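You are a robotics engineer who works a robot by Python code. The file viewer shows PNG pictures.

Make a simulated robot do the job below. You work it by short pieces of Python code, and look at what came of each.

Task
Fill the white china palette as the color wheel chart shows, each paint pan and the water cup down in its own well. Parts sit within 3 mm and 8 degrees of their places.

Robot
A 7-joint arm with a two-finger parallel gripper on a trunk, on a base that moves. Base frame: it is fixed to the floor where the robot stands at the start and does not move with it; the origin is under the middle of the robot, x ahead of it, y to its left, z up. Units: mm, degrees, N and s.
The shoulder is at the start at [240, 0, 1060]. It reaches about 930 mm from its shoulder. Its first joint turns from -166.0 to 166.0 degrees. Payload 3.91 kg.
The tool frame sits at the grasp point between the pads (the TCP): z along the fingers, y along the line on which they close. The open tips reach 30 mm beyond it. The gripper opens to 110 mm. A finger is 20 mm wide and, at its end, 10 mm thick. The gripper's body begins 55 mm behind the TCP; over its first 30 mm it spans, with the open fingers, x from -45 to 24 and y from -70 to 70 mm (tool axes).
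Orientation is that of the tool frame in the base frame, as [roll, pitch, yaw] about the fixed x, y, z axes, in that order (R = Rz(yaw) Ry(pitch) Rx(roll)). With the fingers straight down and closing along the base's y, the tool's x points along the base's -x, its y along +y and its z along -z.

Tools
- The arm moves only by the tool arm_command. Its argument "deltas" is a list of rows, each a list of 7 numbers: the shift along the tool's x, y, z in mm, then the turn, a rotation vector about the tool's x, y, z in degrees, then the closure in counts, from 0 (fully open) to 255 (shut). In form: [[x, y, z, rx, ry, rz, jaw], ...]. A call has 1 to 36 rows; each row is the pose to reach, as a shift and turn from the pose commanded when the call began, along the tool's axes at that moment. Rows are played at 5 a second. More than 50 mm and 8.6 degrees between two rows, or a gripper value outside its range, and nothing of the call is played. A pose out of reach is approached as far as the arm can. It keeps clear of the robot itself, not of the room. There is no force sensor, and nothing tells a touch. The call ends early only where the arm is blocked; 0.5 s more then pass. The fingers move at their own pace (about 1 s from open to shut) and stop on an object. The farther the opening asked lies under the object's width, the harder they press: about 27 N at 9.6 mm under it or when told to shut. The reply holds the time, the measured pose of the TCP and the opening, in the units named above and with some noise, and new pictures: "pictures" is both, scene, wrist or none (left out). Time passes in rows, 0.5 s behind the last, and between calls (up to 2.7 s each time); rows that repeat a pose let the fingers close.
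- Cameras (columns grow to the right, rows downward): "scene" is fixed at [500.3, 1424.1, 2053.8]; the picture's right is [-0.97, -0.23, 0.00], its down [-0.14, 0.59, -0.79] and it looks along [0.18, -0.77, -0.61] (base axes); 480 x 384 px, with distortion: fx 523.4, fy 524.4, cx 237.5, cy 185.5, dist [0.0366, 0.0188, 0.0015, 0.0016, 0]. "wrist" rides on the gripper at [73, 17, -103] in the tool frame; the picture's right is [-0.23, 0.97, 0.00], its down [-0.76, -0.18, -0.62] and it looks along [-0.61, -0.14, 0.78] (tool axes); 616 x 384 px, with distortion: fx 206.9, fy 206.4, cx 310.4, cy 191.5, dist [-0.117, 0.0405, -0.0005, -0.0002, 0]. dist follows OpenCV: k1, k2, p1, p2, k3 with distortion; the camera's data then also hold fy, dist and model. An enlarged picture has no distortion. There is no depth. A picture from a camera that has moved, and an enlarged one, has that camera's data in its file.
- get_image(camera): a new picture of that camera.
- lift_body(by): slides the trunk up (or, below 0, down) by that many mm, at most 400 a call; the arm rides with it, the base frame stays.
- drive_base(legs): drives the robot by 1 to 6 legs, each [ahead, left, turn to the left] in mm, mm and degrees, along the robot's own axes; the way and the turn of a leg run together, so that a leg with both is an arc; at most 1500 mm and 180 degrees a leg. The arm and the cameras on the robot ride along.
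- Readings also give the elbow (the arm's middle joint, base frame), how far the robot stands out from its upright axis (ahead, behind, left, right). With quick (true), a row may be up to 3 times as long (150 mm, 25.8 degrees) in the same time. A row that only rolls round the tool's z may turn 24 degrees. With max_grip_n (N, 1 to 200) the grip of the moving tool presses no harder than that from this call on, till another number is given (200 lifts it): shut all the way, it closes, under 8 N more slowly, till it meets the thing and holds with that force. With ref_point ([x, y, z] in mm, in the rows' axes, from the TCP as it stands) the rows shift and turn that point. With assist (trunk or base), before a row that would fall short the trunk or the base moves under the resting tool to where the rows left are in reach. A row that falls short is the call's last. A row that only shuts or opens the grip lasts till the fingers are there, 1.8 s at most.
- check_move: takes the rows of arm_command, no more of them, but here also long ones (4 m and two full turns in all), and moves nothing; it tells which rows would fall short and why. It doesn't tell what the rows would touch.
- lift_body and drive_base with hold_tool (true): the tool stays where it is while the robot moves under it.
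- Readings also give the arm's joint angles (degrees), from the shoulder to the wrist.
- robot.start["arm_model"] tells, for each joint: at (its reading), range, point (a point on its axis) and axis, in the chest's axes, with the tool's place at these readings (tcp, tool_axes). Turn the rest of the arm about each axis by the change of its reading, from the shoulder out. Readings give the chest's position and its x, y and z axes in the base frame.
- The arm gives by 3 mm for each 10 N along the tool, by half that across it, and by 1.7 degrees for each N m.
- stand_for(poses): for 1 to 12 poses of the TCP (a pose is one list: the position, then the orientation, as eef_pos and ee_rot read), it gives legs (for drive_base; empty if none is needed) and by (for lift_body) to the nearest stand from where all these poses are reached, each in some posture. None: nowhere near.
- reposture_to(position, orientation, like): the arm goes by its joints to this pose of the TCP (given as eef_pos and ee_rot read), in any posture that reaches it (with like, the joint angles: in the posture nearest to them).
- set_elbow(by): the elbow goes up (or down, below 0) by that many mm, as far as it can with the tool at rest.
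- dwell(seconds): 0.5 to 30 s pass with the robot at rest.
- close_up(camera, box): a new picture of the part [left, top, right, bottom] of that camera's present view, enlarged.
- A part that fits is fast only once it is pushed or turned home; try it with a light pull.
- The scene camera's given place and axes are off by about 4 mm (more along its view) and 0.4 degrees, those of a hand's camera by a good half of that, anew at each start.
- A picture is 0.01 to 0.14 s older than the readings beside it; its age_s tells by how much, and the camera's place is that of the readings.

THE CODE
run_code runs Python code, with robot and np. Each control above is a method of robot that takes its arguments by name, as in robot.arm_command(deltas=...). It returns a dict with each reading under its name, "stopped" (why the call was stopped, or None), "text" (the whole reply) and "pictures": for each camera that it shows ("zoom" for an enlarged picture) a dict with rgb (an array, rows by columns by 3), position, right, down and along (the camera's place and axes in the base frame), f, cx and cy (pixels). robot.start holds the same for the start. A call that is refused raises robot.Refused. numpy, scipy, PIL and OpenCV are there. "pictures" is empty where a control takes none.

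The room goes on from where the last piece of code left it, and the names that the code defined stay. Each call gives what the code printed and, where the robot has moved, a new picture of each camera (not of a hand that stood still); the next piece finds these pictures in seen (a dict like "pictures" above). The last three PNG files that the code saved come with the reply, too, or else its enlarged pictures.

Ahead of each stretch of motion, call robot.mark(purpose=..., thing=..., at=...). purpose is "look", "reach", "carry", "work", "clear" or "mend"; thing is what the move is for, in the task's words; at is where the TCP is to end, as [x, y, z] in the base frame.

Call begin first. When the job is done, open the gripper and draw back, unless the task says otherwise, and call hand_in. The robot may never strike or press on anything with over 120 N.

Request:
begin()

```text
The code runs in /workdir/runs/start0.
time: 0.0
eef_pos: [480.3, 280.9, 1139.8]
ee_rot: [180.0, 0.0, -180.0]
opening: 110.1
joint angles: [13.1, 111.8, -58.4, 111.1, -56.7, 108.7, -70.1]
elbow: [567.1, -45.2, 1210.5]
trunk travel left (down, up): [-575.0, 107.0]
robot x, y, heading: [-0.4, 1.9, -0.1]
stands out: [640.0, 340.0, 350.0, 340.0]
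chest position: [139.8, -1.0, 1059.9]
chest axes: [[1.0, 0.0, 0.0], [0.0, 1.0, 0.0], [0.0, 0.0, 1.0]]
at 0 s; pictures: scene, wrist
```

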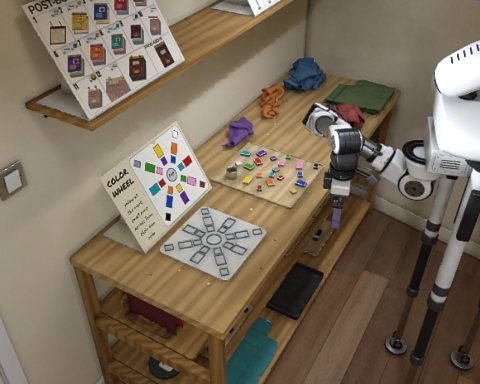

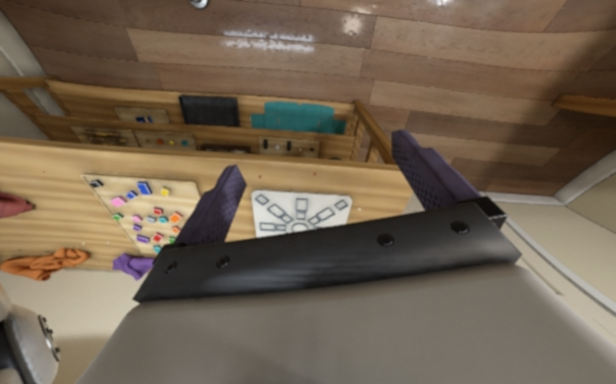

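```python
import numpy as np, cv2
from PIL import Image
print(robot.start.keys())
print({k:v for k,v in robot.start.items() if k not in('pictures',)})
for k,p in robot.start['pictures'].items(): print(k,{a:b for a,b in p.items() if a!='rgb'})
Z={}
for n,b in dict(chart=[95,115,215,255],pal=[150,190,280,294],board=[205,130,330,230]).items():
    r=robot.close_up(camera='scene',box=b)
    p=r['pictures']['zoom'];Z[n]=p
    print(n,p['rgb'].shape,{a:b for a,b in p.items() if a!='rgb'})
    Image.fromarray(p['rgb']).save(n+'.png')
```

```text
dict_keys(['stopped', 'text', 'time', 'eef_pos', 'ee_rot', 'opening', 'joint angles', 'elbow', 'trunk travel left (down, up)', 'robot x, y, heading', 'stands out', 'chest position', 'chest axes', 'pictures', 'arm_model'])
{'stopped': None, 'text': 'time: 0.0\neef_pos: [480.3, 280.9, 1139.8]\nee_rot: [180.0, 0.0, -180.0]\nopening: 110.1\njoint angles: [13.1, 111.8, -58.4, 111.1, -56.7, 108.7, -70.1]\nelbow: [567.1, -45.2, 1210.5]\ntrunk travel left (down, up): [-575.0, 107.0]\nrobot x, y, heading: [-0.4, 1.9, -0.1]\nstands out: [640.0, 340.0, 350.0, 340.0]\nchest position: [139.8, -1.0, 1059.9]\nchest axes: [[1.0, 0.0, 0.0], [0.0, 1.0, 0.0], [0.0, 0.0, 1.0]]', 'time': 0.0, 'eef_pos': [480.3, 280.9, 1139.8], 'ee_rot': [180.0, 0.0, -180.0], 'opening': 110.1, 'joint angles': [13.1, 111.8, -58.4, 111.1, -56.7, 108.7, -70.1], 'elbow': [567.1, -45.2, 1210.5], 'trunk travel left (down, up)': [-575.0, 107.0], 'robot x, y, heading': [-0.4, 1.9, -0.1], 'stands out': [640.0, 340.0, 350.0, 340.0], 'chest position': [139.8, -1.0, 1059.9], 'chest axes': [[1.0, 0.0, 0.0], [0.0, 1.0, 0.0], [0.0, 0.0, 1.0]], 'arm_model': {'at': [13.08, 111.76, -58.43, 111.07, -56.65, 108.69, -70.14], 'range': [[-164.0, 164.0], [-66.0, 124.0], [-147.0, 147.0], [2.0, 147.0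], [-164.0, 164.0], [-115.0, 115.0], [-172.0, 172.0]], 'point': [[100.0, 0.0, 100.0], [100.0, 0.0, 0.0], [197.7, -22.7, 40.0], [425.8, -44.8, 150.6], [418.6, 62.0, 205.9], [339.8, 280.1, 284.3], [339.8, 280.1, 214.3]], 'axis': [[0.0, 0.0, -1.0], [-0.2263, -0.9741, 0.0], [0.9047, -0.2102, 0.3706], [-0.4261, -0.4385, 0.7913], [-0.3218, 0.8909, 0.3205], [-0.9405, -0.3397, 0.0], [0.0, -0.0001, -1.0]], 'slides': [False, False, False, False, False, False, False], 'tcp': [339.8, 280.1, 79.3], 'tool_axes': [[-1.0, 0.0, 0.0], [0.0, 1.0, -0.0001], [0.0, -0.0001, -1.0]]}}
scene {'position': array([ 500.3, 1424.1, 2053.8]), 'right': array([-0.974 , -0.2267,  0.    ]), 'down': array([-0.1383,  0.5942, -0.7924]), 'along': array([ 0.1796, -0.7717, -0.61  ]), 'f': 523.4, 'cx': 237.5, 'cy': 185.5, 'fy': 524.4, 'dist': array([0.0366, 0.0188, 0.0015, 0.0016, 0.    ]), 'model': 'radial', 'age_s': 0.128}
wrist {'position': array([ 407.7,  296.8, 1242.4]), 'right': array([ 2.264e-01,  9.740e-01, -5.000e-04]), 'down': array([ 0.7623, -0.1768,  0.6225]), 'along': array([ 0.6063, -0.1414, -0.7826]), 'f': 206.9, 'cx': 310.4, 'cy': 191.5, 'fy': 206.4, 'dist': array([-0.117 ,  0.0405, -0.0005, -0.0002,  0.    ]), 'model': 'radial', 'age_s': 0.12}
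chart (384, 480, 3) {'position': array([ 500.3, 1424.1, 2053.8]), 'right': array([-0.974 , -0.2267,  0.    ]), 'down': array([-0.1383,  0.5942, -0.7924]), 'along': array([ 0.1796, -0.7717, -0.61  ]), 'f': 1439.8, 'cx': 466.5, 'cy': 193.3, 'age_s': 0.128}
pal (384, 480, 3) {'position': array([ 500.3, 1424.1, 2053.8]), 'right': array([-0.974 , -0.2267,  0.    ]), 'down': array([-0.1383,  0.5942, -0.7924]), 'along': array([ 0.1796, -0.7717, -0.61  ]), 'f': 1933.5, 'cx': 323.2, 'cy': -15.9, 'age_s': 0.128}
board (384, 480, 3) {'position': array([ 500.3, 1424.1, 2053.8]), 'right': array([-0.974 , -0.2267,  0.    ]), 'down': array([-0.1383,  0.5942, -0.7924]), 'along': array([ 0.1796, -0.7717, -0.61  ]), 'f': 2012.8, 'cx': 124.9, 'cy': 213.0, 'age_s': 0.128}
at 0 s; pictures: chart.png, pal.png, board.png
```

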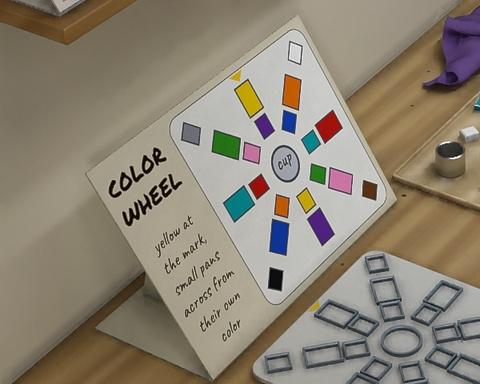

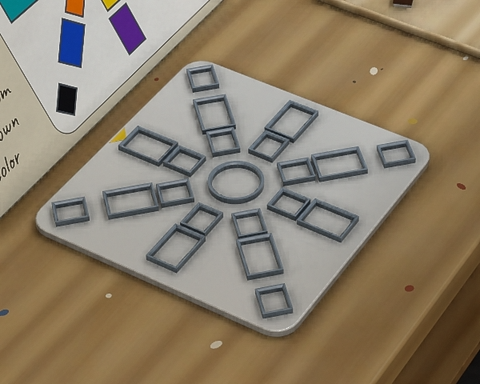

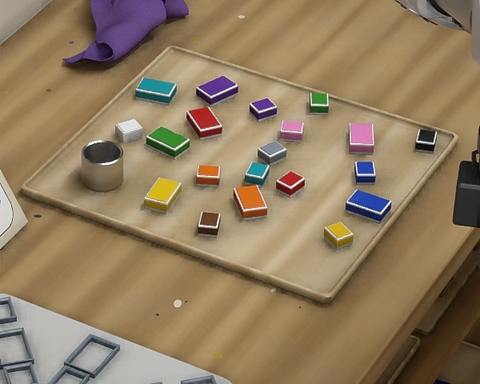

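```python
def zoom(cam,b,name=None,scale=1):
    p=robot.close_up(camera=cam,box=list(map(float,b)))['pictures']['zoom']
    if name:
        im=Image.fromarray(p['rgb'])
        if scale!=1: im=im.resize((int(im.width*scale),int(im.height*scale)),Image.LANCZOS)
        im.save(name+'.png')
    return p
Z['chart2']=zoom('scene',[120,120,225,230],'chart2',2)
Z['pal2']=zoom('scene',[157,200,272,292],'pal2',2)
Z['board2']=zoom('scene',[220,135,325,219],'board2',2)
```

```text
at 0 s; pictures: chart2.png, pal2.png, board2.png
```

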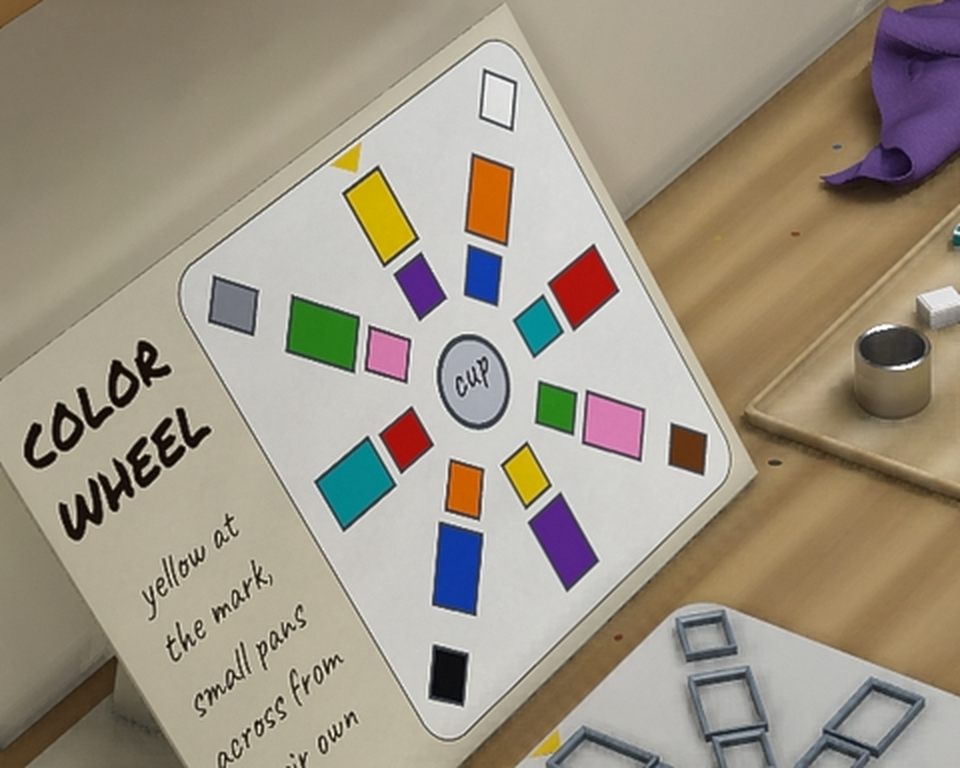

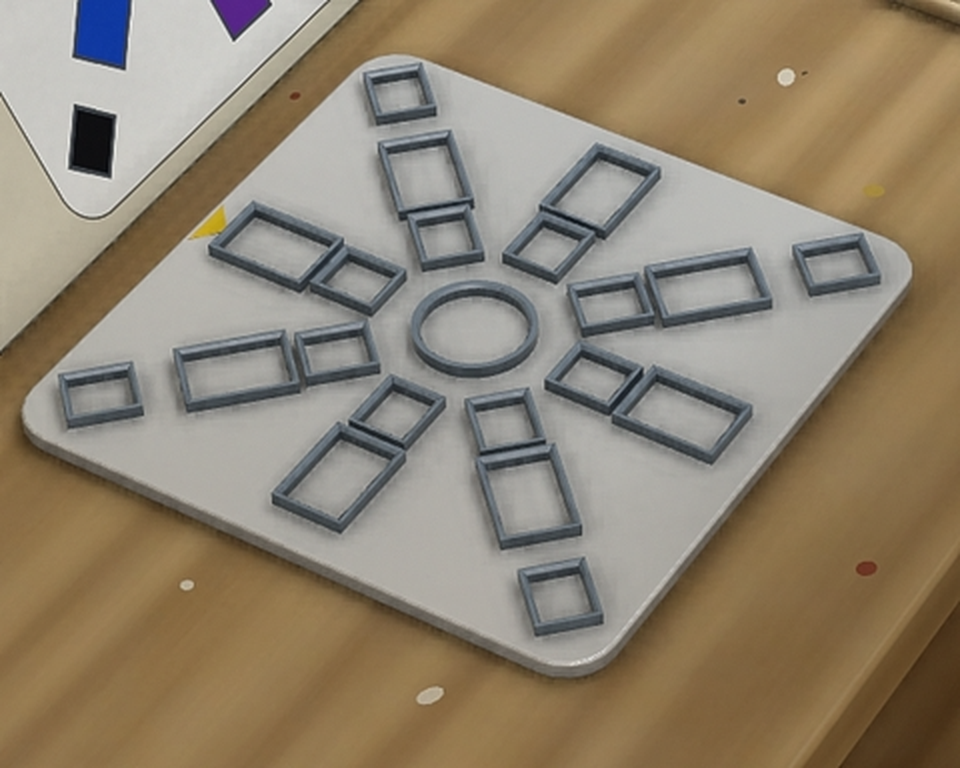

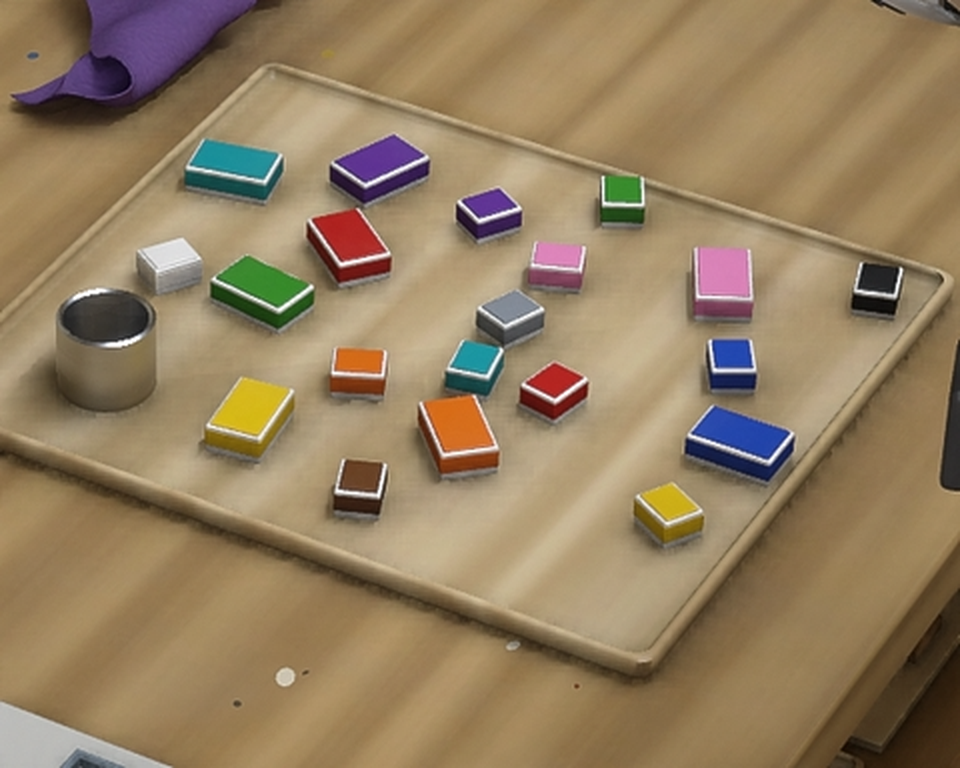

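```python
Z['wpal']=zoom('wrist',[240,170,360,245],'wpal',2)
Z['wboard']=zoom('wrist',[70,165,220,260],'wboard',2)
for n in ['wpal','wboard','pal2','board2']:
    print(n,Z[n]['rgb'].shape,{a:b for a,b in Z[n].items() if a!='rgb'})
Z['sc']=zoom('scene',[0,0,480,384],'sc',2.5)
```

```text
wpal (385, 616, 3) {'position': array([ 407.7,  296.8, 1242.4]), 'right': array([ 2.264e-01,  9.740e-01, -5.000e-04]), 'down': array([ 0.7623, -0.1768,  0.6225]), 'along': array([ 0.6063, -0.1414, -0.7826]), 'f': 1038.7, 'cx': 362.1, 'cy': 109.8, 'age_s': 0.12}
wboard (385, 616, 3) {'position': array([ 407.7,  296.8, 1242.4]), 'right': array([ 2.264e-01,  9.740e-01, -5.000e-04]), 'down': array([ 0.7623, -0.1768,  0.6225]), 'along': array([ 0.6063, -0.1414, -0.7826]), 'f': 751.3, 'cx': 951.7, 'cy': 108.4, 'age_s': 0.12}
pal2 (384, 480, 3) {'position': array([ 500.3, 1424.1, 2053.8]), 'right': array([-0.974 , -0.2267,  0.    ]), 'down': array([-0.1383,  0.5942, -0.7924]), 'along': array([ 0.1796, -0.7717, -0.61  ]), 'f': 2184.7, 'cx': 335.9, 'cy': -59.6, 'age_s': 0.128}
board2 (384, 480, 3) {'position': array([ 500.3, 1424.1, 2053.8]), 'right': array([-0.974 , -0.2267,  0.    ]), 'down': array([-0.1383,  0.5942, -0.7924]), 'along': array([ 0.1796, -0.7717, -0.61  ]), 'f': 2396.3, 'cx': 80.1, 'cy': 230.9, 'age_s': 0.128}
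at 0 s; pictures: wpal.png, wboard.png, sc.png
```

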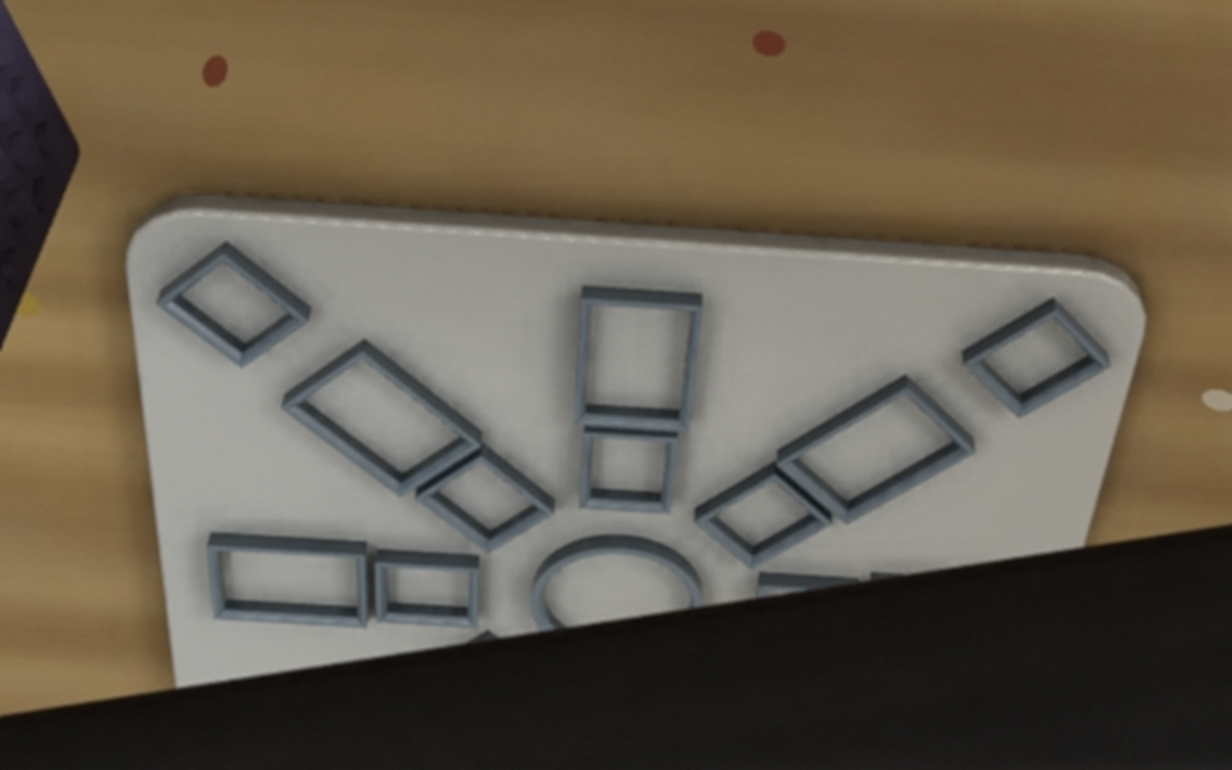

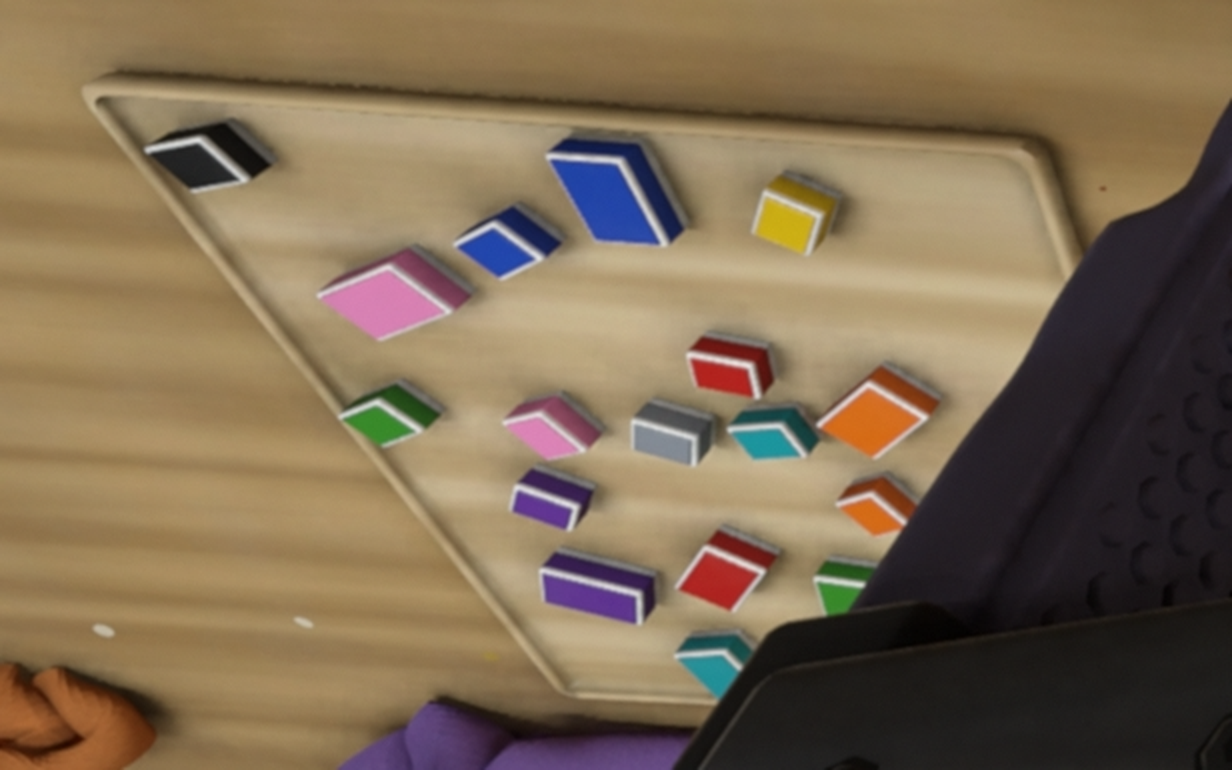

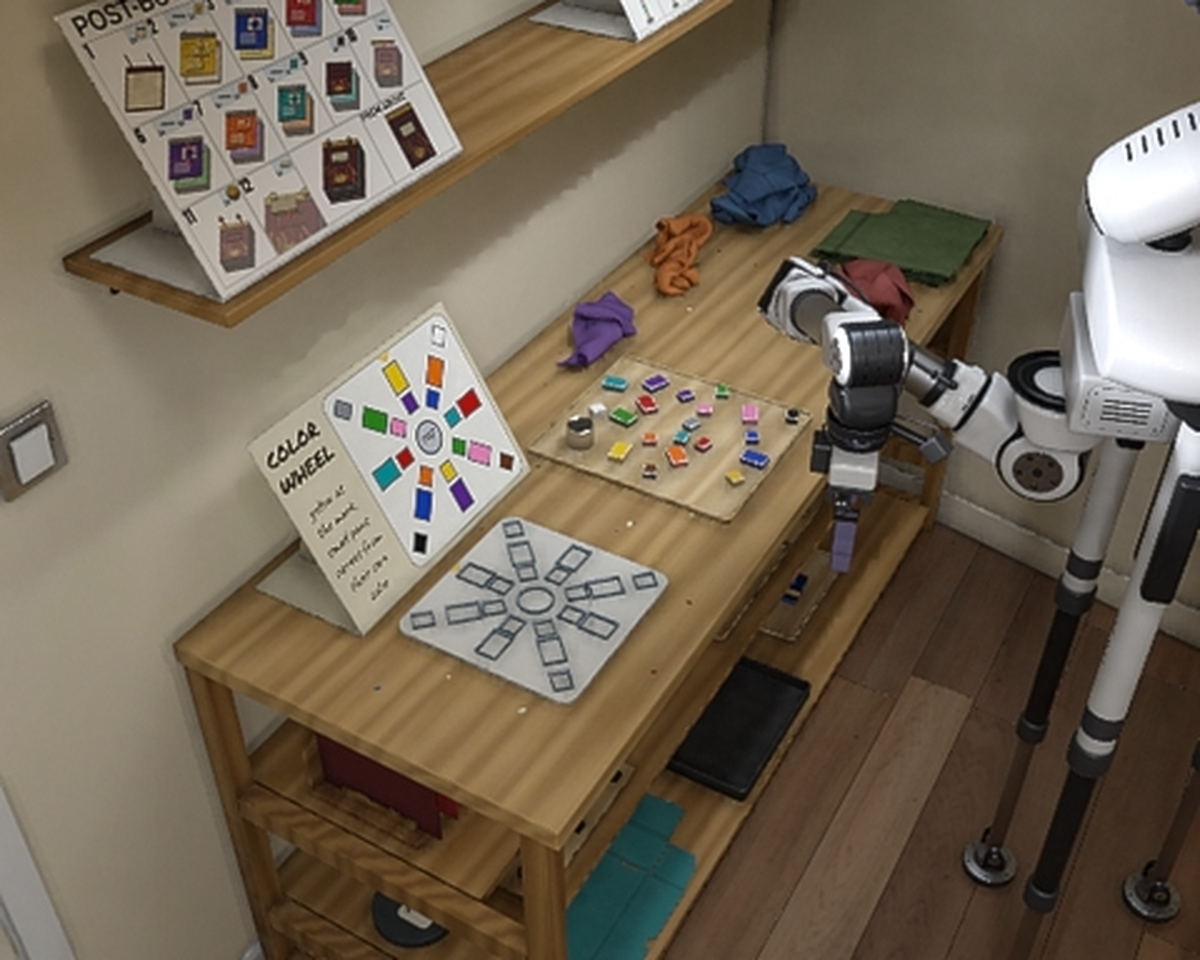

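```python
from scipy.spatial.transform import Rotation as Rot
from scipy.optimize import least_squares
np.set_printoptions(precision=2,suppress=True,linewidth=150)
def ray(p,u,v,s=1):
    u=(u+.5)/s-.5; v=(v+.5)/s-.5
    x=(u-p['cx'])/p['f']; y=(v-p['cy'])/p.get('fy',p['f'])
    if 'dist' in p:
        q=cv2.undistortPointsIter(np.array([[[x,y]]],float),np.eye(3),np.array(p['dist'],float),None,None,(3,100,1e-9))[0,0]; x,y=q
    d=p['along']+x*p['right']+y*p['down']
    return np.array(p['position'],float),d/np.linalg.norm(d)
def onz(p,u,v,z,s=1):
    o,d=ray(p,u,v,s); return o+d*(z-o[2])/d[2]
def tri(rs):
    A=np.zeros((3,3));b=np.zeros(3)
    for o,d in rs:
        M=np.eye(3)-np.outer(d,d);A+=M;b+=M@o
    x=np.linalg.solve(A,b)
    return x,[round(float(np.linalg.norm(np.cross(x-o,d))),1) for o,d in rs]
def proj(p,X,s=1):
    X=np.atleast_2d(X)-p['position']
    z=X@p['along'];x=X@p['right']/z;y=X@p['down']/z
    if 'dist' in p:
        k1,k2,p1,p2,k3=p['dist'];r2=x*x+y*y;k=1+k1*r2+k2*r2**2+k3*r2**3
        x,y=x*k+2*p1*x*y+p2*(r2+2*x*x),y*k+p1*(r2+2*y*y)+2*p2*x*y
    uv=np.stack([x*p['f']+p['cx'],y*p.get('fy',p['f'])+p['cy']],1)
    return (uv+.5)*s-.5
for n,a,b in [('cornerL',(836,259),(234,304)),('cornerR',(560,592),(1036,358)),('cup',(475,324),(617,600)),('red',(866,568),(768,43)),('white',(429,695),(1218,399))]:
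    print(n,*tri([ray(Z['pal2'],*a,2),ray(Z['wpal'],*b,2)]))
for n,a,b in [('black',(878,277),(193,162)),('blueB',(740,436),(608,199)),('yel',(668,503),(786,222)),('pinkB',(723,273),(385,301)),('purpB',(380,160),(591,596)),('redB',(349,236),(720,578))]:
    print(n,*tri([ray(Z['board2'],*a,2),ray(Z['wboard'],*b,2)]))
```

```text
cornerL [743.11  79.58 804.45] [2.0, 2.0]
cornerR [809.14 293.78 808.53] [2.4, 2.4]
cup [881.03 153.56 807.33] [3.4, 3.4]
red [698.81 240.92 793.39] [2.1, 2.1]
white [848.51 343.92 795.53] [3.2, 3.2]
black [ 584.55 -382.77  796.61] [5.2, 5.2]
blueB [ 631.03 -246.23  798.65] [4.6, 4.6]
yel [ 654.59 -188.66  800.41] [3.7, 3.7]
pinkB [ 653.2  -362.25  802.34] [5.4, 5.4]
purpB [ 820.23 -409.77  808.67] [6.7, 6.7]
redB [ 822.76 -345.33  808.17] [5.9, 5.9]
at 0 s; pictures: none, as the robot has not moved
```

```python
def ortho(p,z,x0,x1,y0,y1,res):
    # picture: up = +x, left = +y
    xs=np.arange(x1,x0,-res);ys=np.arange(y1,y0,-res)
    X,Y=np.meshgrid(xs,ys,indexing='ij')
    uv=proj(p,np.stack([X.ravel(),Y.ravel(),np.full(X.size,z)],1)).astype(np.float32)
    return cv2.remap(p['rgb'],uv[:,0].reshape(X.shape),uv[:,1].reshape(X.shape),cv2.INTER_CUBIC)
o=ortho(Z['sc'],797,300,1400,-700,600,1.0)
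for x in range(300,1400,100): cv2.line(o,(0,1400-x),(20,1400-x),(255,255,0));cv2.putText(o,str(x),(22,1400-x),0,.4,(255,255,0))
for y in range(-700,600,100): cv2.line(o,(600-y,0),(600-y,20),(255,255,0));cv2.putText(o,str(y),(600-y,32),0,.4,(255,255,0))
Image.fromarray(o).save('o.png')
for n,uv in dict(frontL=(557,838),backL=(176,647),frontR=(1003,228)).items(): print(n,onz(Z['sc'],*uv,797,2.5))
for uv in [(990,862),(1150,897)]: print(onz(Z['sc'],*uv,0,2.5))
zoom('scene',[330,180,480,384],'rob',2)
poses=[[1020,228,830,180,0,180],[953,13,830,180,0,180],[743,80,830,180,0,180],[584,-383,830,180,0,180],[890,-420,830,180,0,180],[809,294,830,180,0,180]]
print(robot.stand_for(poses=poses)['text'])
```

```text
frontL [755.04 524.91 797.  ]
backL [1322.59  345.44  797.  ]
frontR [  240.91 -1125.98   797.  ]
[ 129.05 -174.38    0.  ]
[-149.85 -163.43    0.  ]
legs: [[225.0, 0.0, 0.0]]
by: 0.0
at 0 s; pictures: scene, wrist, o.png, rob.png
```

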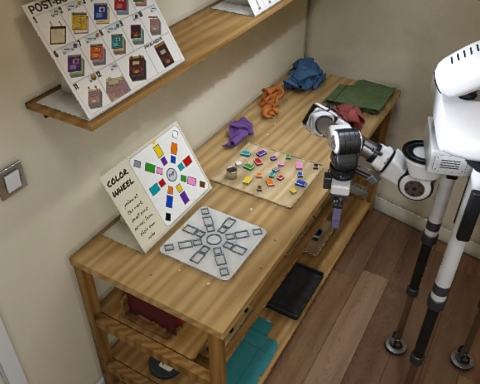

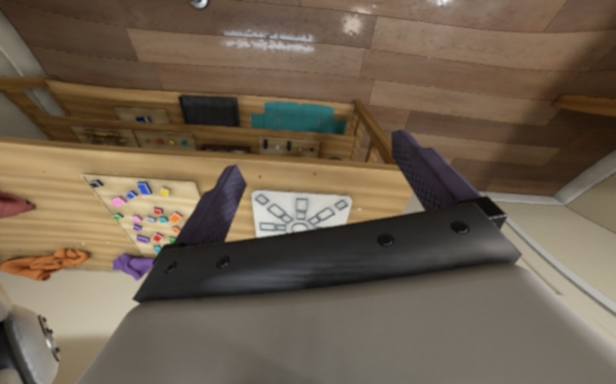

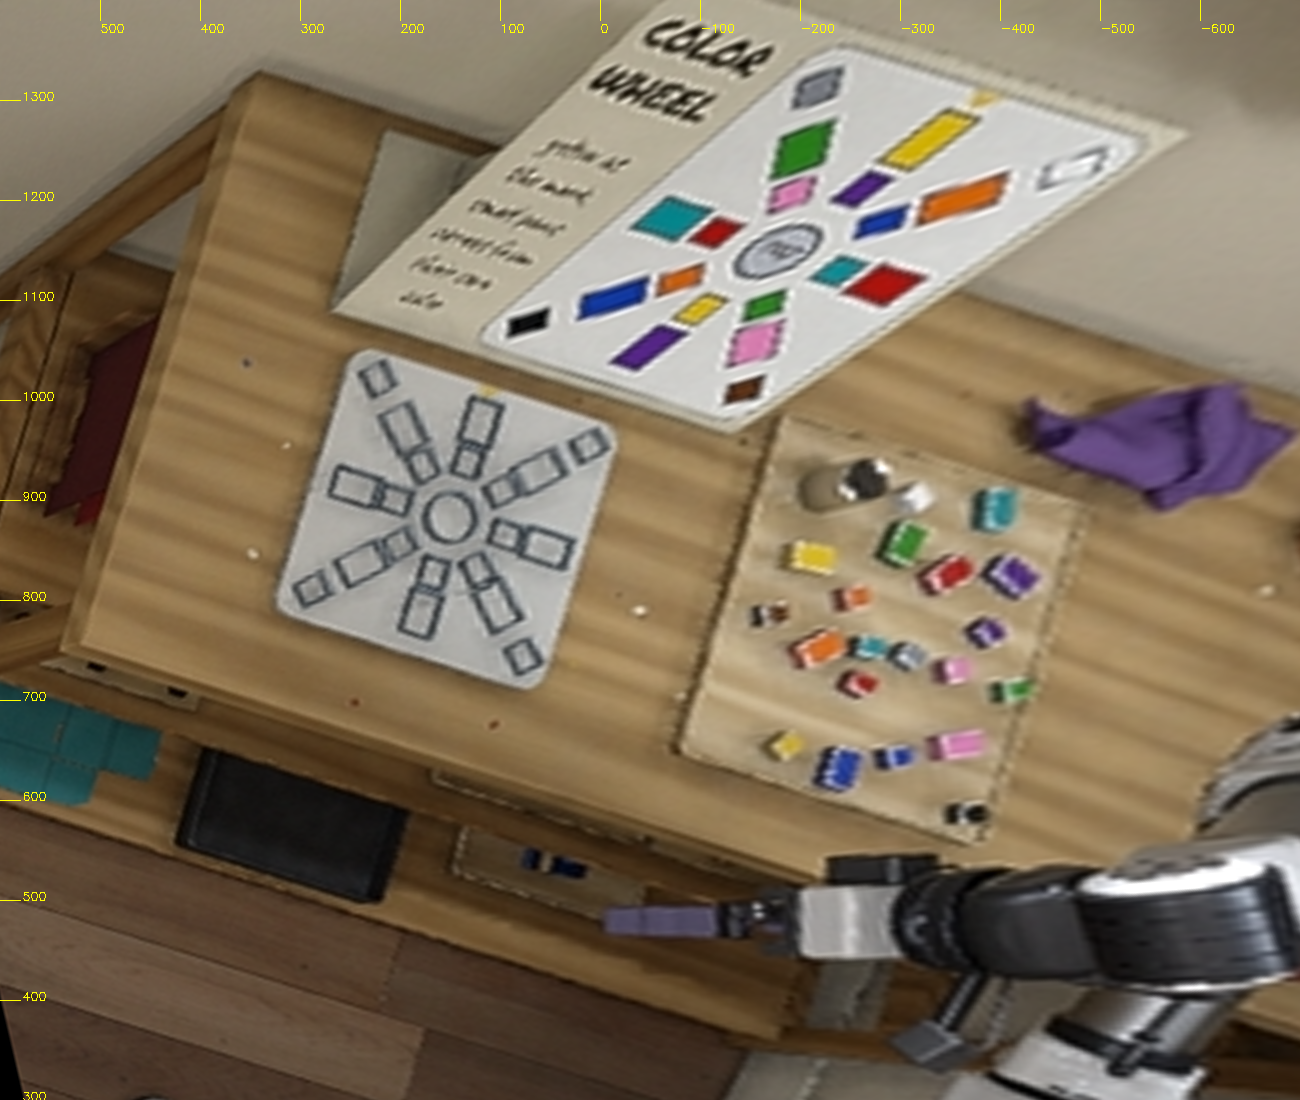

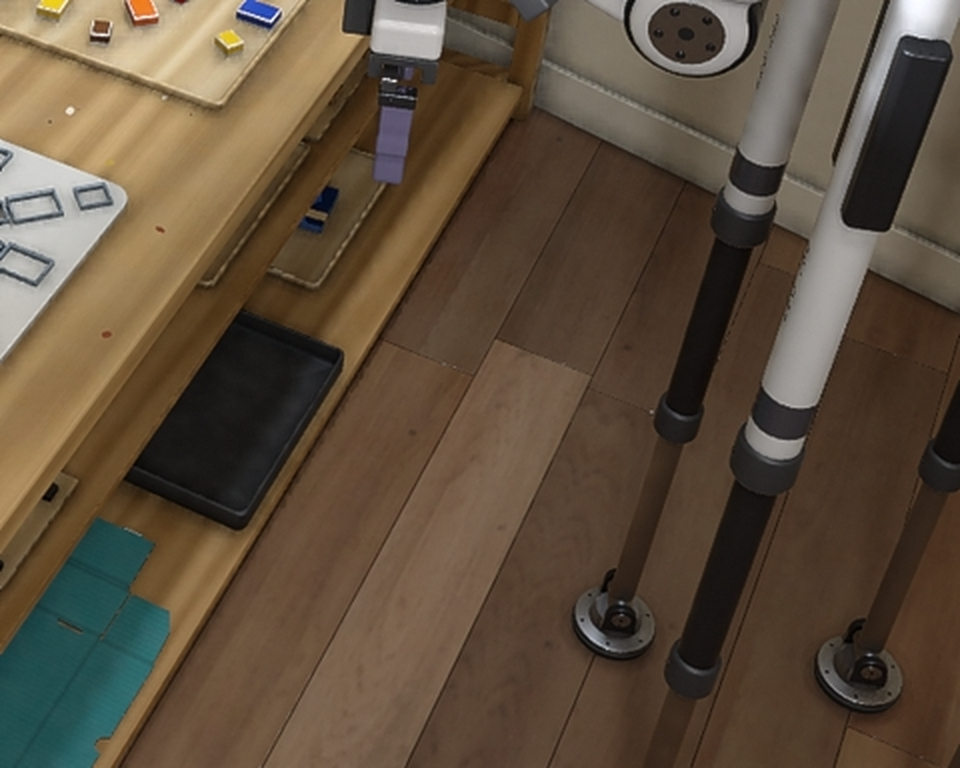

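```python
th=np.radians(-17.3);U=np.array([np.cos(th),np.sin(th),0]);V=np.array([-np.sin(th),np.cos(th),0])
uv=lambda X:np.array([X@U,X@V,X[2]])
def onplane(p,u,v,n,d,s=1):
    o,r=ray(p,u,v,s);return o+r*(d-o@n)/(r@n)
wall=uv(onz(Z['sc'],176,647,797,2.5))[0];print('wall',wall)
S=onplane(Z['sc'],66,260,U,wall+10,2.5);print('shelf back',uv(S))
print('shelf front',uv(onz(Z['sc'],229,313,S[2],2.5)))
cb=onz(Z['sc'],362,634,797,2.5);print('chart bl',uv(cb)); cb2=onz(Z['sc'],529,471,797,2.5);print('chart br',uv(cb2))
print('chart tl',uv(onplane(Z['sc'],247,443,V,cb@V,2.5)),'tr',uv(onplane(Z['sc'],441,302,V,cb2@V,2.5)))
for n,a in dict(farL=(100,389),farR=(399,87),nearR=(836,259),nearL=(560,592),c=(475,324)).items(): print(n,uv(onz(Z['pal2'],*a,808,2)))
for n,a in dict(black=(878,277),teal=(234,162),yel=(668,503),cup=(106,380)).items(): print(n,uv(onz(Z['board2'],*a,812,2)))
zoom('scene',[290,90,400,240],'grip',2)
print(robot.arm_command.__doc__, robot.drive_base.__doc__)
```

```text
wall 1160.0312533756742
shelf back [1170.03  720.55 1371.17]
shelf front [ 944.72  714.43 1371.17]
chart bl [962.58 579.19 797.  ]
chart br [962.02 166.14 797.  ]
chart tl [1110.1   579.19 1060.41] tr [1106.95  166.14 1056.37]
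farL [902.47 521.93 808.  ]
farR [901.72 301.82 808.  ]
nearR [682.05 302.39 808.  ]
nearL [682.92 522.47 808.  ]
c [791.65 412.57 808.  ]
black [ 662.48 -162.26  812.  ]
teal [956.39 -96.22 812.  ]
yel [672.41  33.58 812.  ]
cup [920.58  78.74 812.  ]
None None
at 0 s; pictures: grip.png
```

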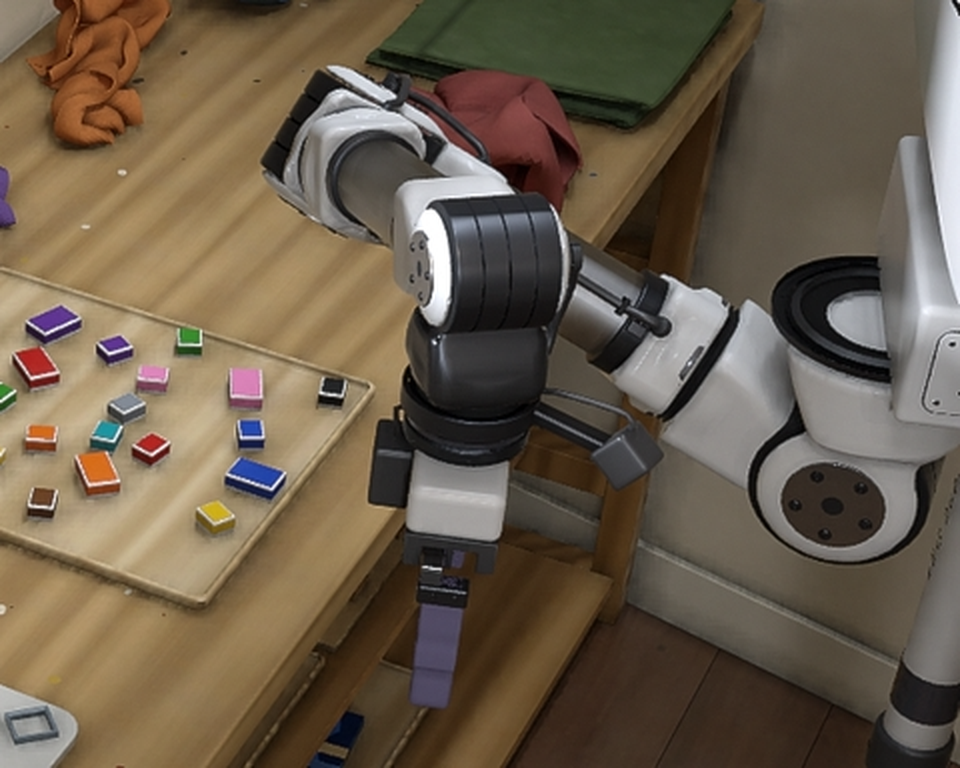

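```python
robot.mark(purpose='reach',thing='paint pans',at=[755,237,1140])
r=robot.drive_base(legs=[[194,143,-17.3]])
print(r['text'])
```

```text
time: 2.1
eef_pos: [752.7, 241.1, 1139.2]
ee_rot: [-180.0, 0.1, 162.8]
opening: 110.1
joint angles: [13.1, 111.8, -58.4, 111.1, -56.7, 108.7, -70.1]
elbow: [735.0, -95.6, 1209.1]
trunk travel left (down, up): [-575.0, 107.0]
robot x, y, heading: [211.1, 115.6, -17.1]
stands out: [640.0, 340.0, 350.0, 340.0]
chest position: [345.2, 74.9, 1061.1]
chest axes: [[0.9552, -0.2959, -0.0002], [0.2959, 0.9552, -0.0001], [0.0002, 0.0001, 1.0]]
at 2 s; pictures: scene, wrist
```

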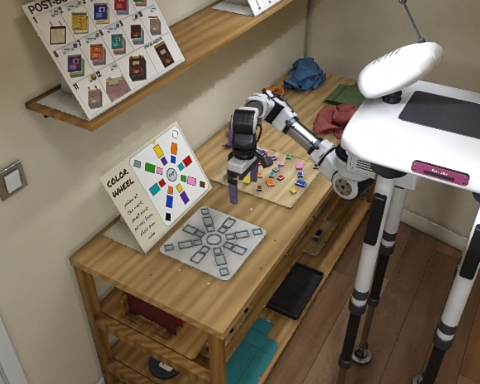

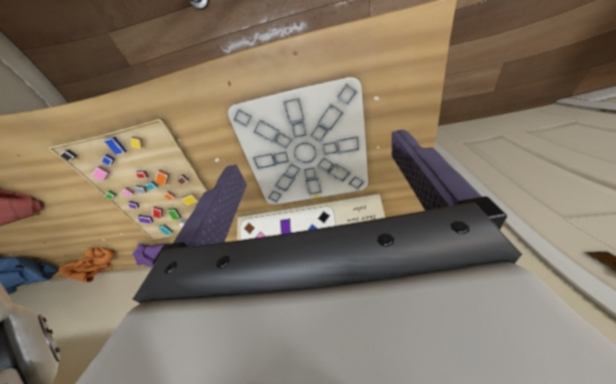

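```python
Z['p1']=zoom('wrist',[200,70,400,210],'p1',2)
Z['t1']=zoom('wrist',[45,110,225,245],'t1',2)
for i in range(6):
    r=robot.get_image(camera='wrist');p=r['pictures']['wrist'];print(p['position'],p['right']*100,p['along']*100, [k for k in r])
print(r['text'])
print(Z['p1']['f'],Z['p1']['position'],Z['t1']['f'])
```

```text
[ 687.5  278.3 1241.2] [50.44 86.34  0.01] [ 53.73 -31.38 -78.29] ['stopped', 'text', 'taken', 'pictures']
[ 687.5  278.3 1241.2] [50.44 86.34  0.01] [ 53.73 -31.38 -78.29] ['stopped', 'text', 'taken', 'pictures']
[ 687.5  278.3 1241.2] [50.44 86.34  0.01] [ 53.73 -31.38 -78.29] ['stopped', 'text', 'taken', 'pictures']
[ 687.5  278.3 1241.2] [50.44 86.34  0.01] [ 53.73 -31.38 -78.29] ['stopped', 'text', 'taken', 'pictures']
[ 687.5  278.3 1241.2] [50.44 86.34  0.01] [ 53.73 -31.38 -78.29] ['stopped', 'text', 'taken', 'pictures']
[ 687.5  278.3 1241.2] [50.44 86.34  0.01] [ 53.73 -31.38 -78.29] ['stopped', 'text', 'taken', 'pictures']
taken
534.6 [ 687.5  278.3 1241.2] 544.0
at 2 s; pictures: p1.png, t1.png
```

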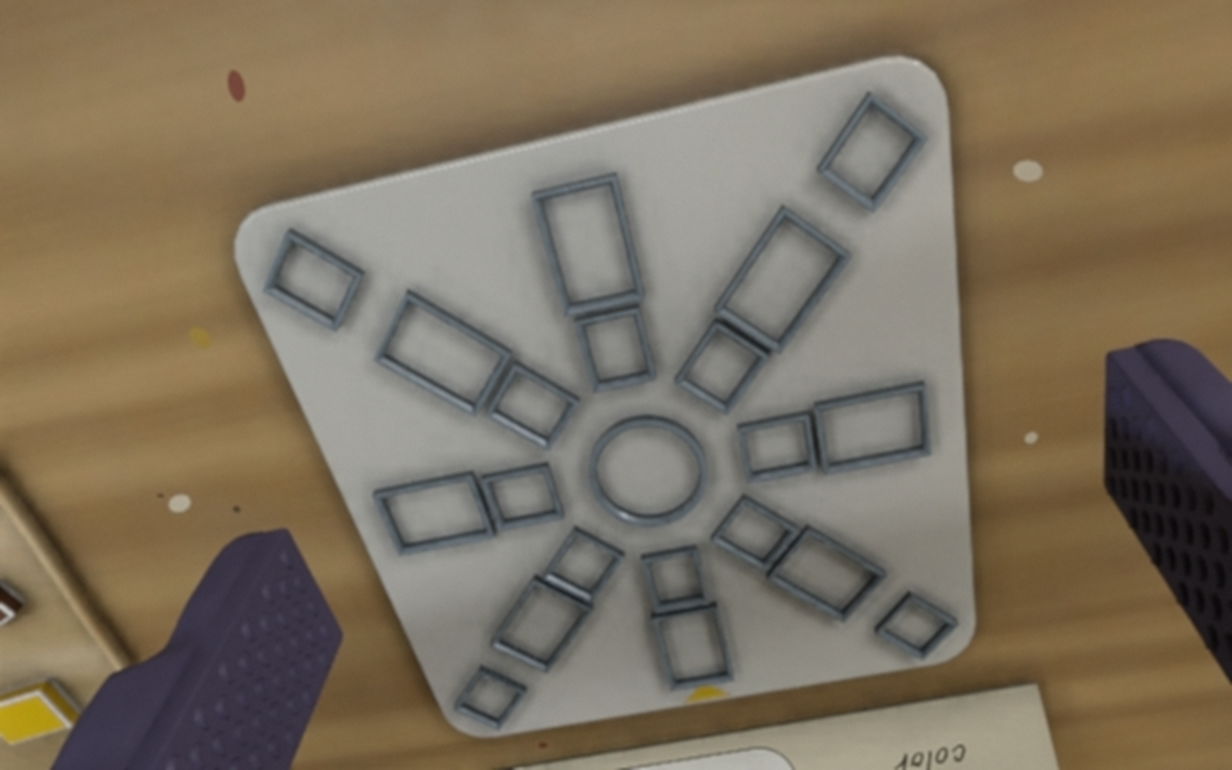

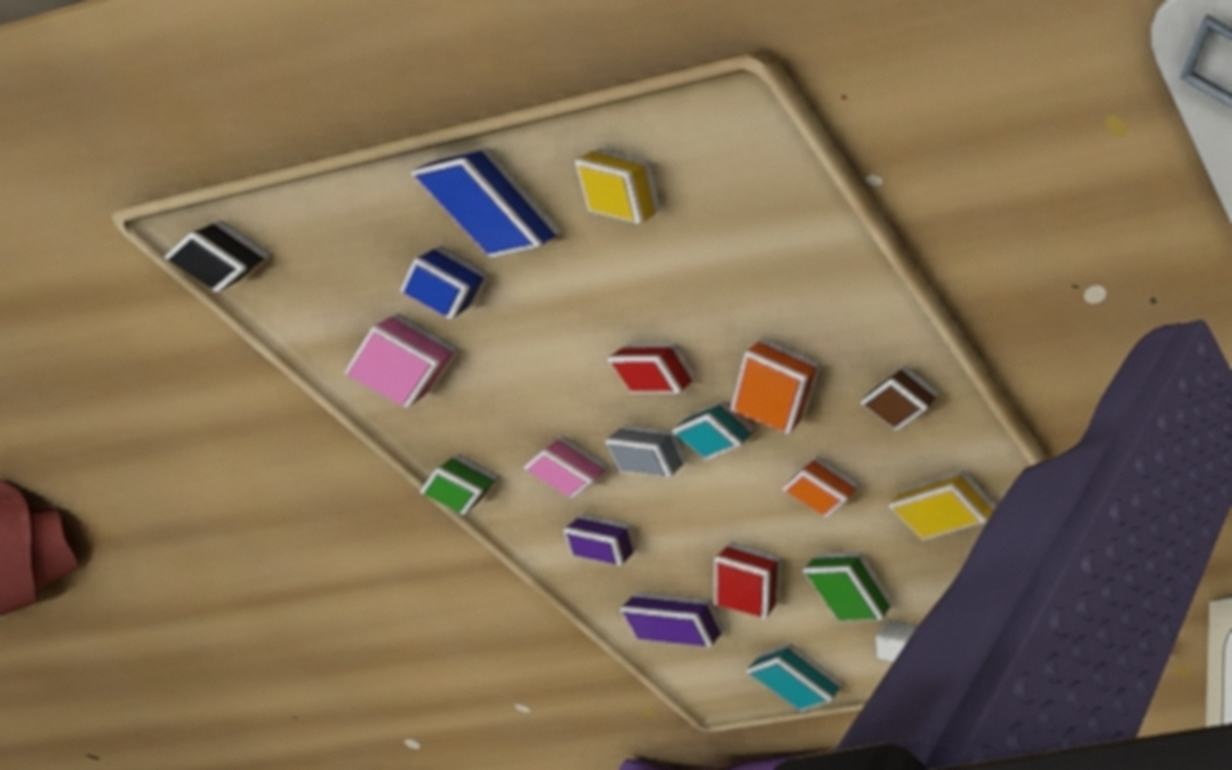

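```python
def mosaic(cam,box,F=None,tile=None):
    W,H=(616,384) if cam=='wrist' else (480,384)
    tw,thh=(W/6,H/6) if tile is None else (W/tile,H/tile)
    l,t,r_,b=box; l=max(l,0);t=max(t,0);r_=min(r_,W);b=min(b,H)
    nx=max(1,int(np.ceil((r_-l-tw)/(tw*.8)))+1);ny=max(1,int(np.ceil((b-t-thh)/(thh*.8)))+1)
    ps=[]
    for y in (np.linspace(t,b-thh,ny) if ny>1 else [(t+b-thh)/2]):
        for x in (np.linspace(l,r_-tw,nx) if nx>1 else [(l+r_-tw)/2]):
            x=min(max(x,0),W-tw);y=min(max(y,0),H-thh)
            ps.append(zoom(cam,[x,y,x+tw,y+thh]))
    if F is None: F=max(p['f'] for p in ps)
    ex=np.array([[(0-p['cx'])/p['f'],(0-p['cy'])/p['f'],(p['rgb'].shape[1]-1-p['cx'])/p['f'],(p['rgb'].shape[0]-1-p['cy'])/p['f']] for p in ps])
    x0,y0=ex[:,0].min(),ex[:,1].min();x1,y1=ex[:,2].max(),ex[:,3].max()
    w,h=int((x1-x0)*F)+1,int((y1-y0)*F)+1;cx,cy=-x0*F,-y0*F
    acc=np.zeros((h,w,3),np.float32);wt=np.zeros((h,w),np.float32)
    for p in ps:
        s=F/p['f'];M=np.array([[s,0,cx-s*p['cx']],[0,s,cy-s*p['cy']]])
        hh,ww=p['rgb'].shape[:2]
        m=np.outer(np.minimum(np.arange(hh)+.2,np.arange(hh)[::-1]+.2),np.minimum(np.arange(ww)+.2,np.arange(ww)[::-1]+.2)).astype(np.float32)
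        m=cv2.warpAffine(m,M,(w,h))
        acc+=cv2.warpAffine(p['rgb'].astype(np.float32),M,(w,h),flags=cv2.INTER_CUBIC,borderMode=cv2.BORDER_REPLICATE)*m[...,None];wt+=m
    q={k:np.array(ps[0][k],float) for k in('position','right','down','along')}
    q.update(rgb=np.clip(acc/np.maximum(wt,1e-6)[...,None],0,255).astype(np.uint8),f=F,cx=cx,cy=cy,n=len(ps))
    return q
import time
t=time.time()
M={}
M['p1']=mosaic('wrist',[200,65,400,215]);M['t1']=mosaic('wrist',[45,110,225,245])
M['fing']=mosaic('wrist',[150,110,500,260])
M['sp']=mosaic('scene',[150,195,280,295])
print(time.time()-t,[(k,M[k]['n'],M[k]['rgb'].shape,M[k]['f']) for k in M])
def orth(p,z,c,size,res,ang=th):
    # top view around c; up = direction ang ; returns picture and px->world
    a=np.array([np.cos(ang),np.sin(ang)]);b=np.array([np.sin(ang),-np.cos(ang)])
    if np.isscalar(size): size=(size,size)
    nw,nh=int(size[0]/res),int(size[1]/res)
    f=lambda u,v:np.array(c[:2])+np.multiply.outer((np.asarray(u)-(nw-1)/2)*res,b)-np.multiply.outer((np.asarray(v)-(nh-1)/2)*res,a)
    uu,vv=np.meshgrid(np.arange(nw),np.arange(nh));P=f(uu.ravel(),vv.ravel())
    q=proj(p,np.c_[P,np.full(len(P),z)]).astype(np.float32)
    return cv2.remap(p['rgb'],q[:,0].reshape(nh,nw),q[:,1].reshape(nh,nw),cv2.INTER_CUBIC),f
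o,f=orth(M['p1'],808,[879,158],300,.25);Image.fromarray(o).save('o1.png')
o,f=orth(M['sp'],808,[879,158],300,.25);Image.fromarray(o).save('o2.png')
Image.fromarray(M['fing']['rgb']).save('o3.png')
```

```text
26.005712270736694 [('p1', 9, (946, 1291, 3), 1224.0), ('t1', 6, (817, 1086, 3), 1126.6), ('fing', 15, (984, 2239, 3), 1222.2), ('sp', 4, (599, 780, 3), 3144.0)]
at 2 s; pictures: o1.png, o2.png
```

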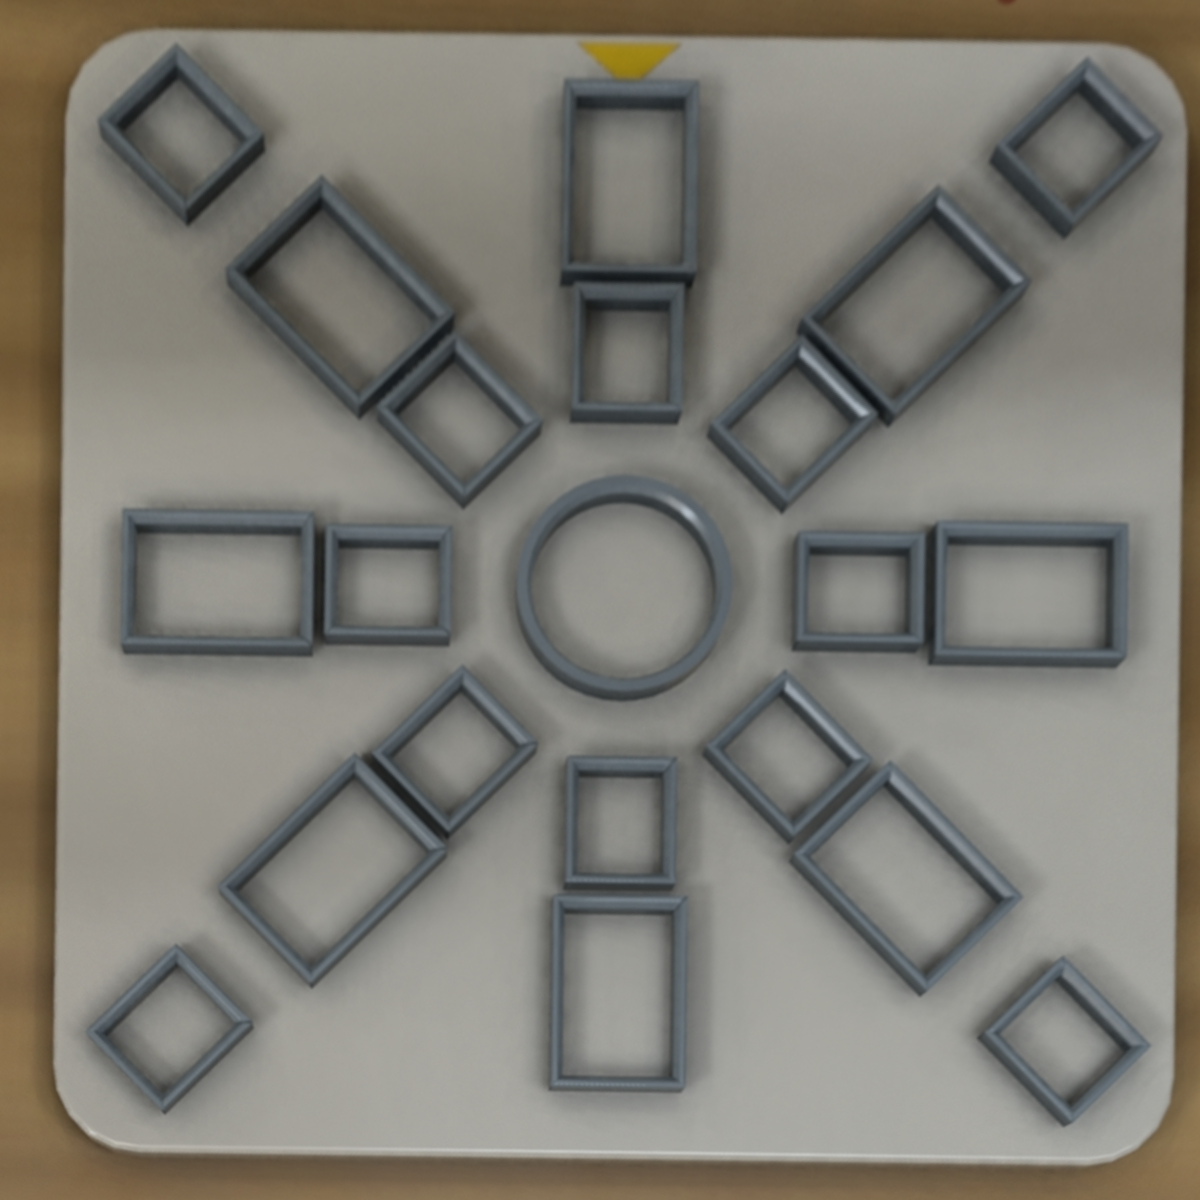

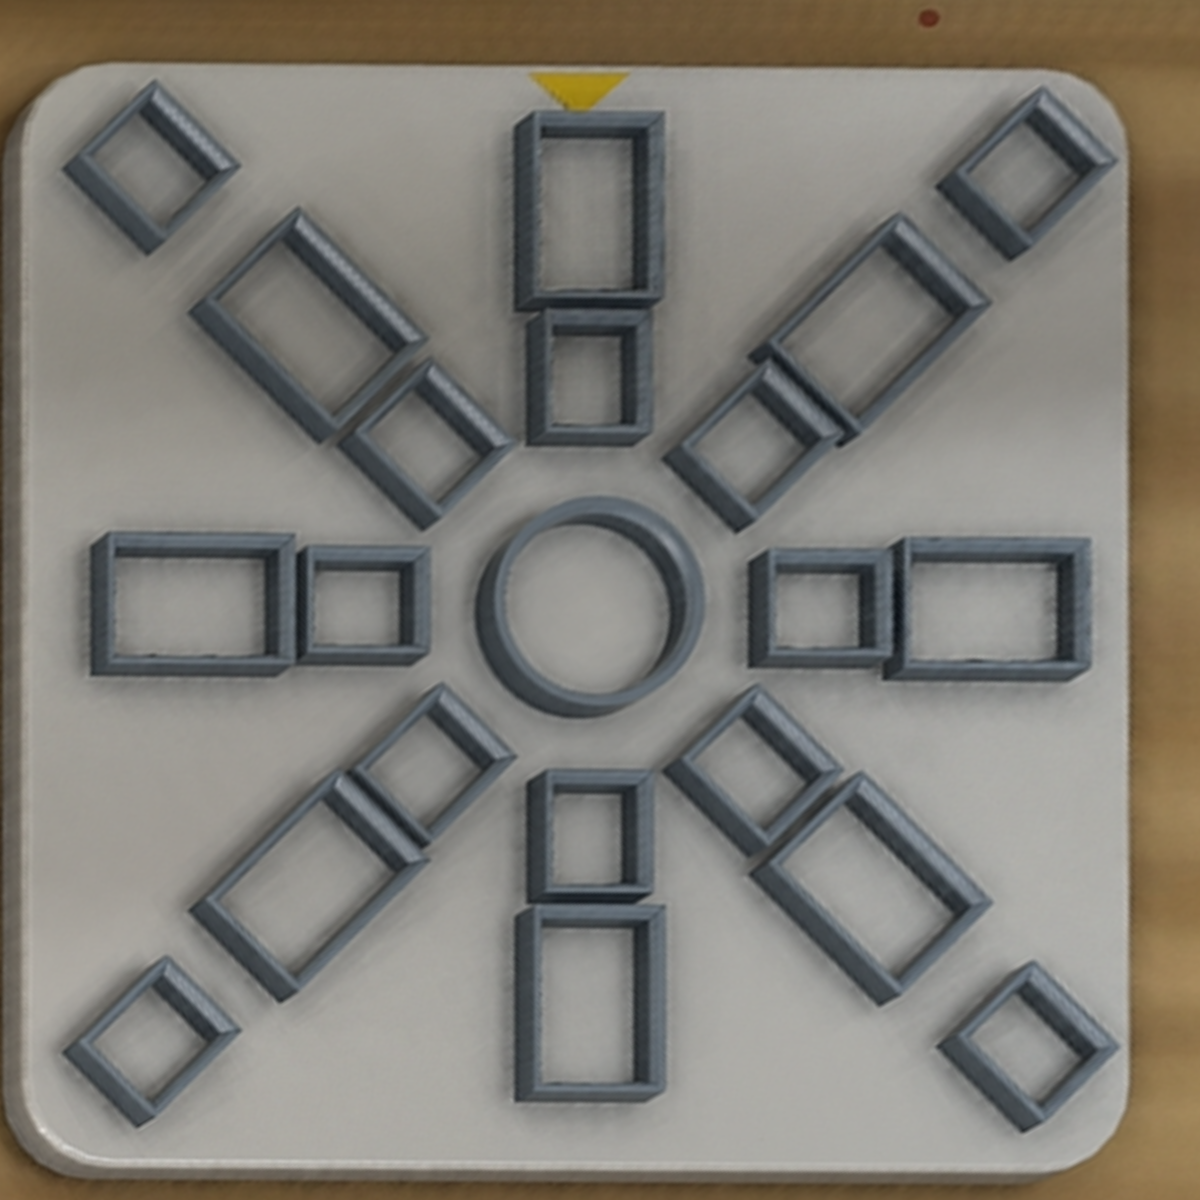

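```python
o,f=orth(M['t1'],812,[760,-280],400,1/3);Image.fromarray(o).save('o1.png')
o,f=orth(Z['board2'],812,[760,-280],400,1/3);Image.fromarray(o).save('o2.png')
Image.fromarray(M['fing']['rgb']).resize((1492,656)).save('o4.png')
```

```text
at 2 s; pictures: o1.png, o2.png, o4.png
```

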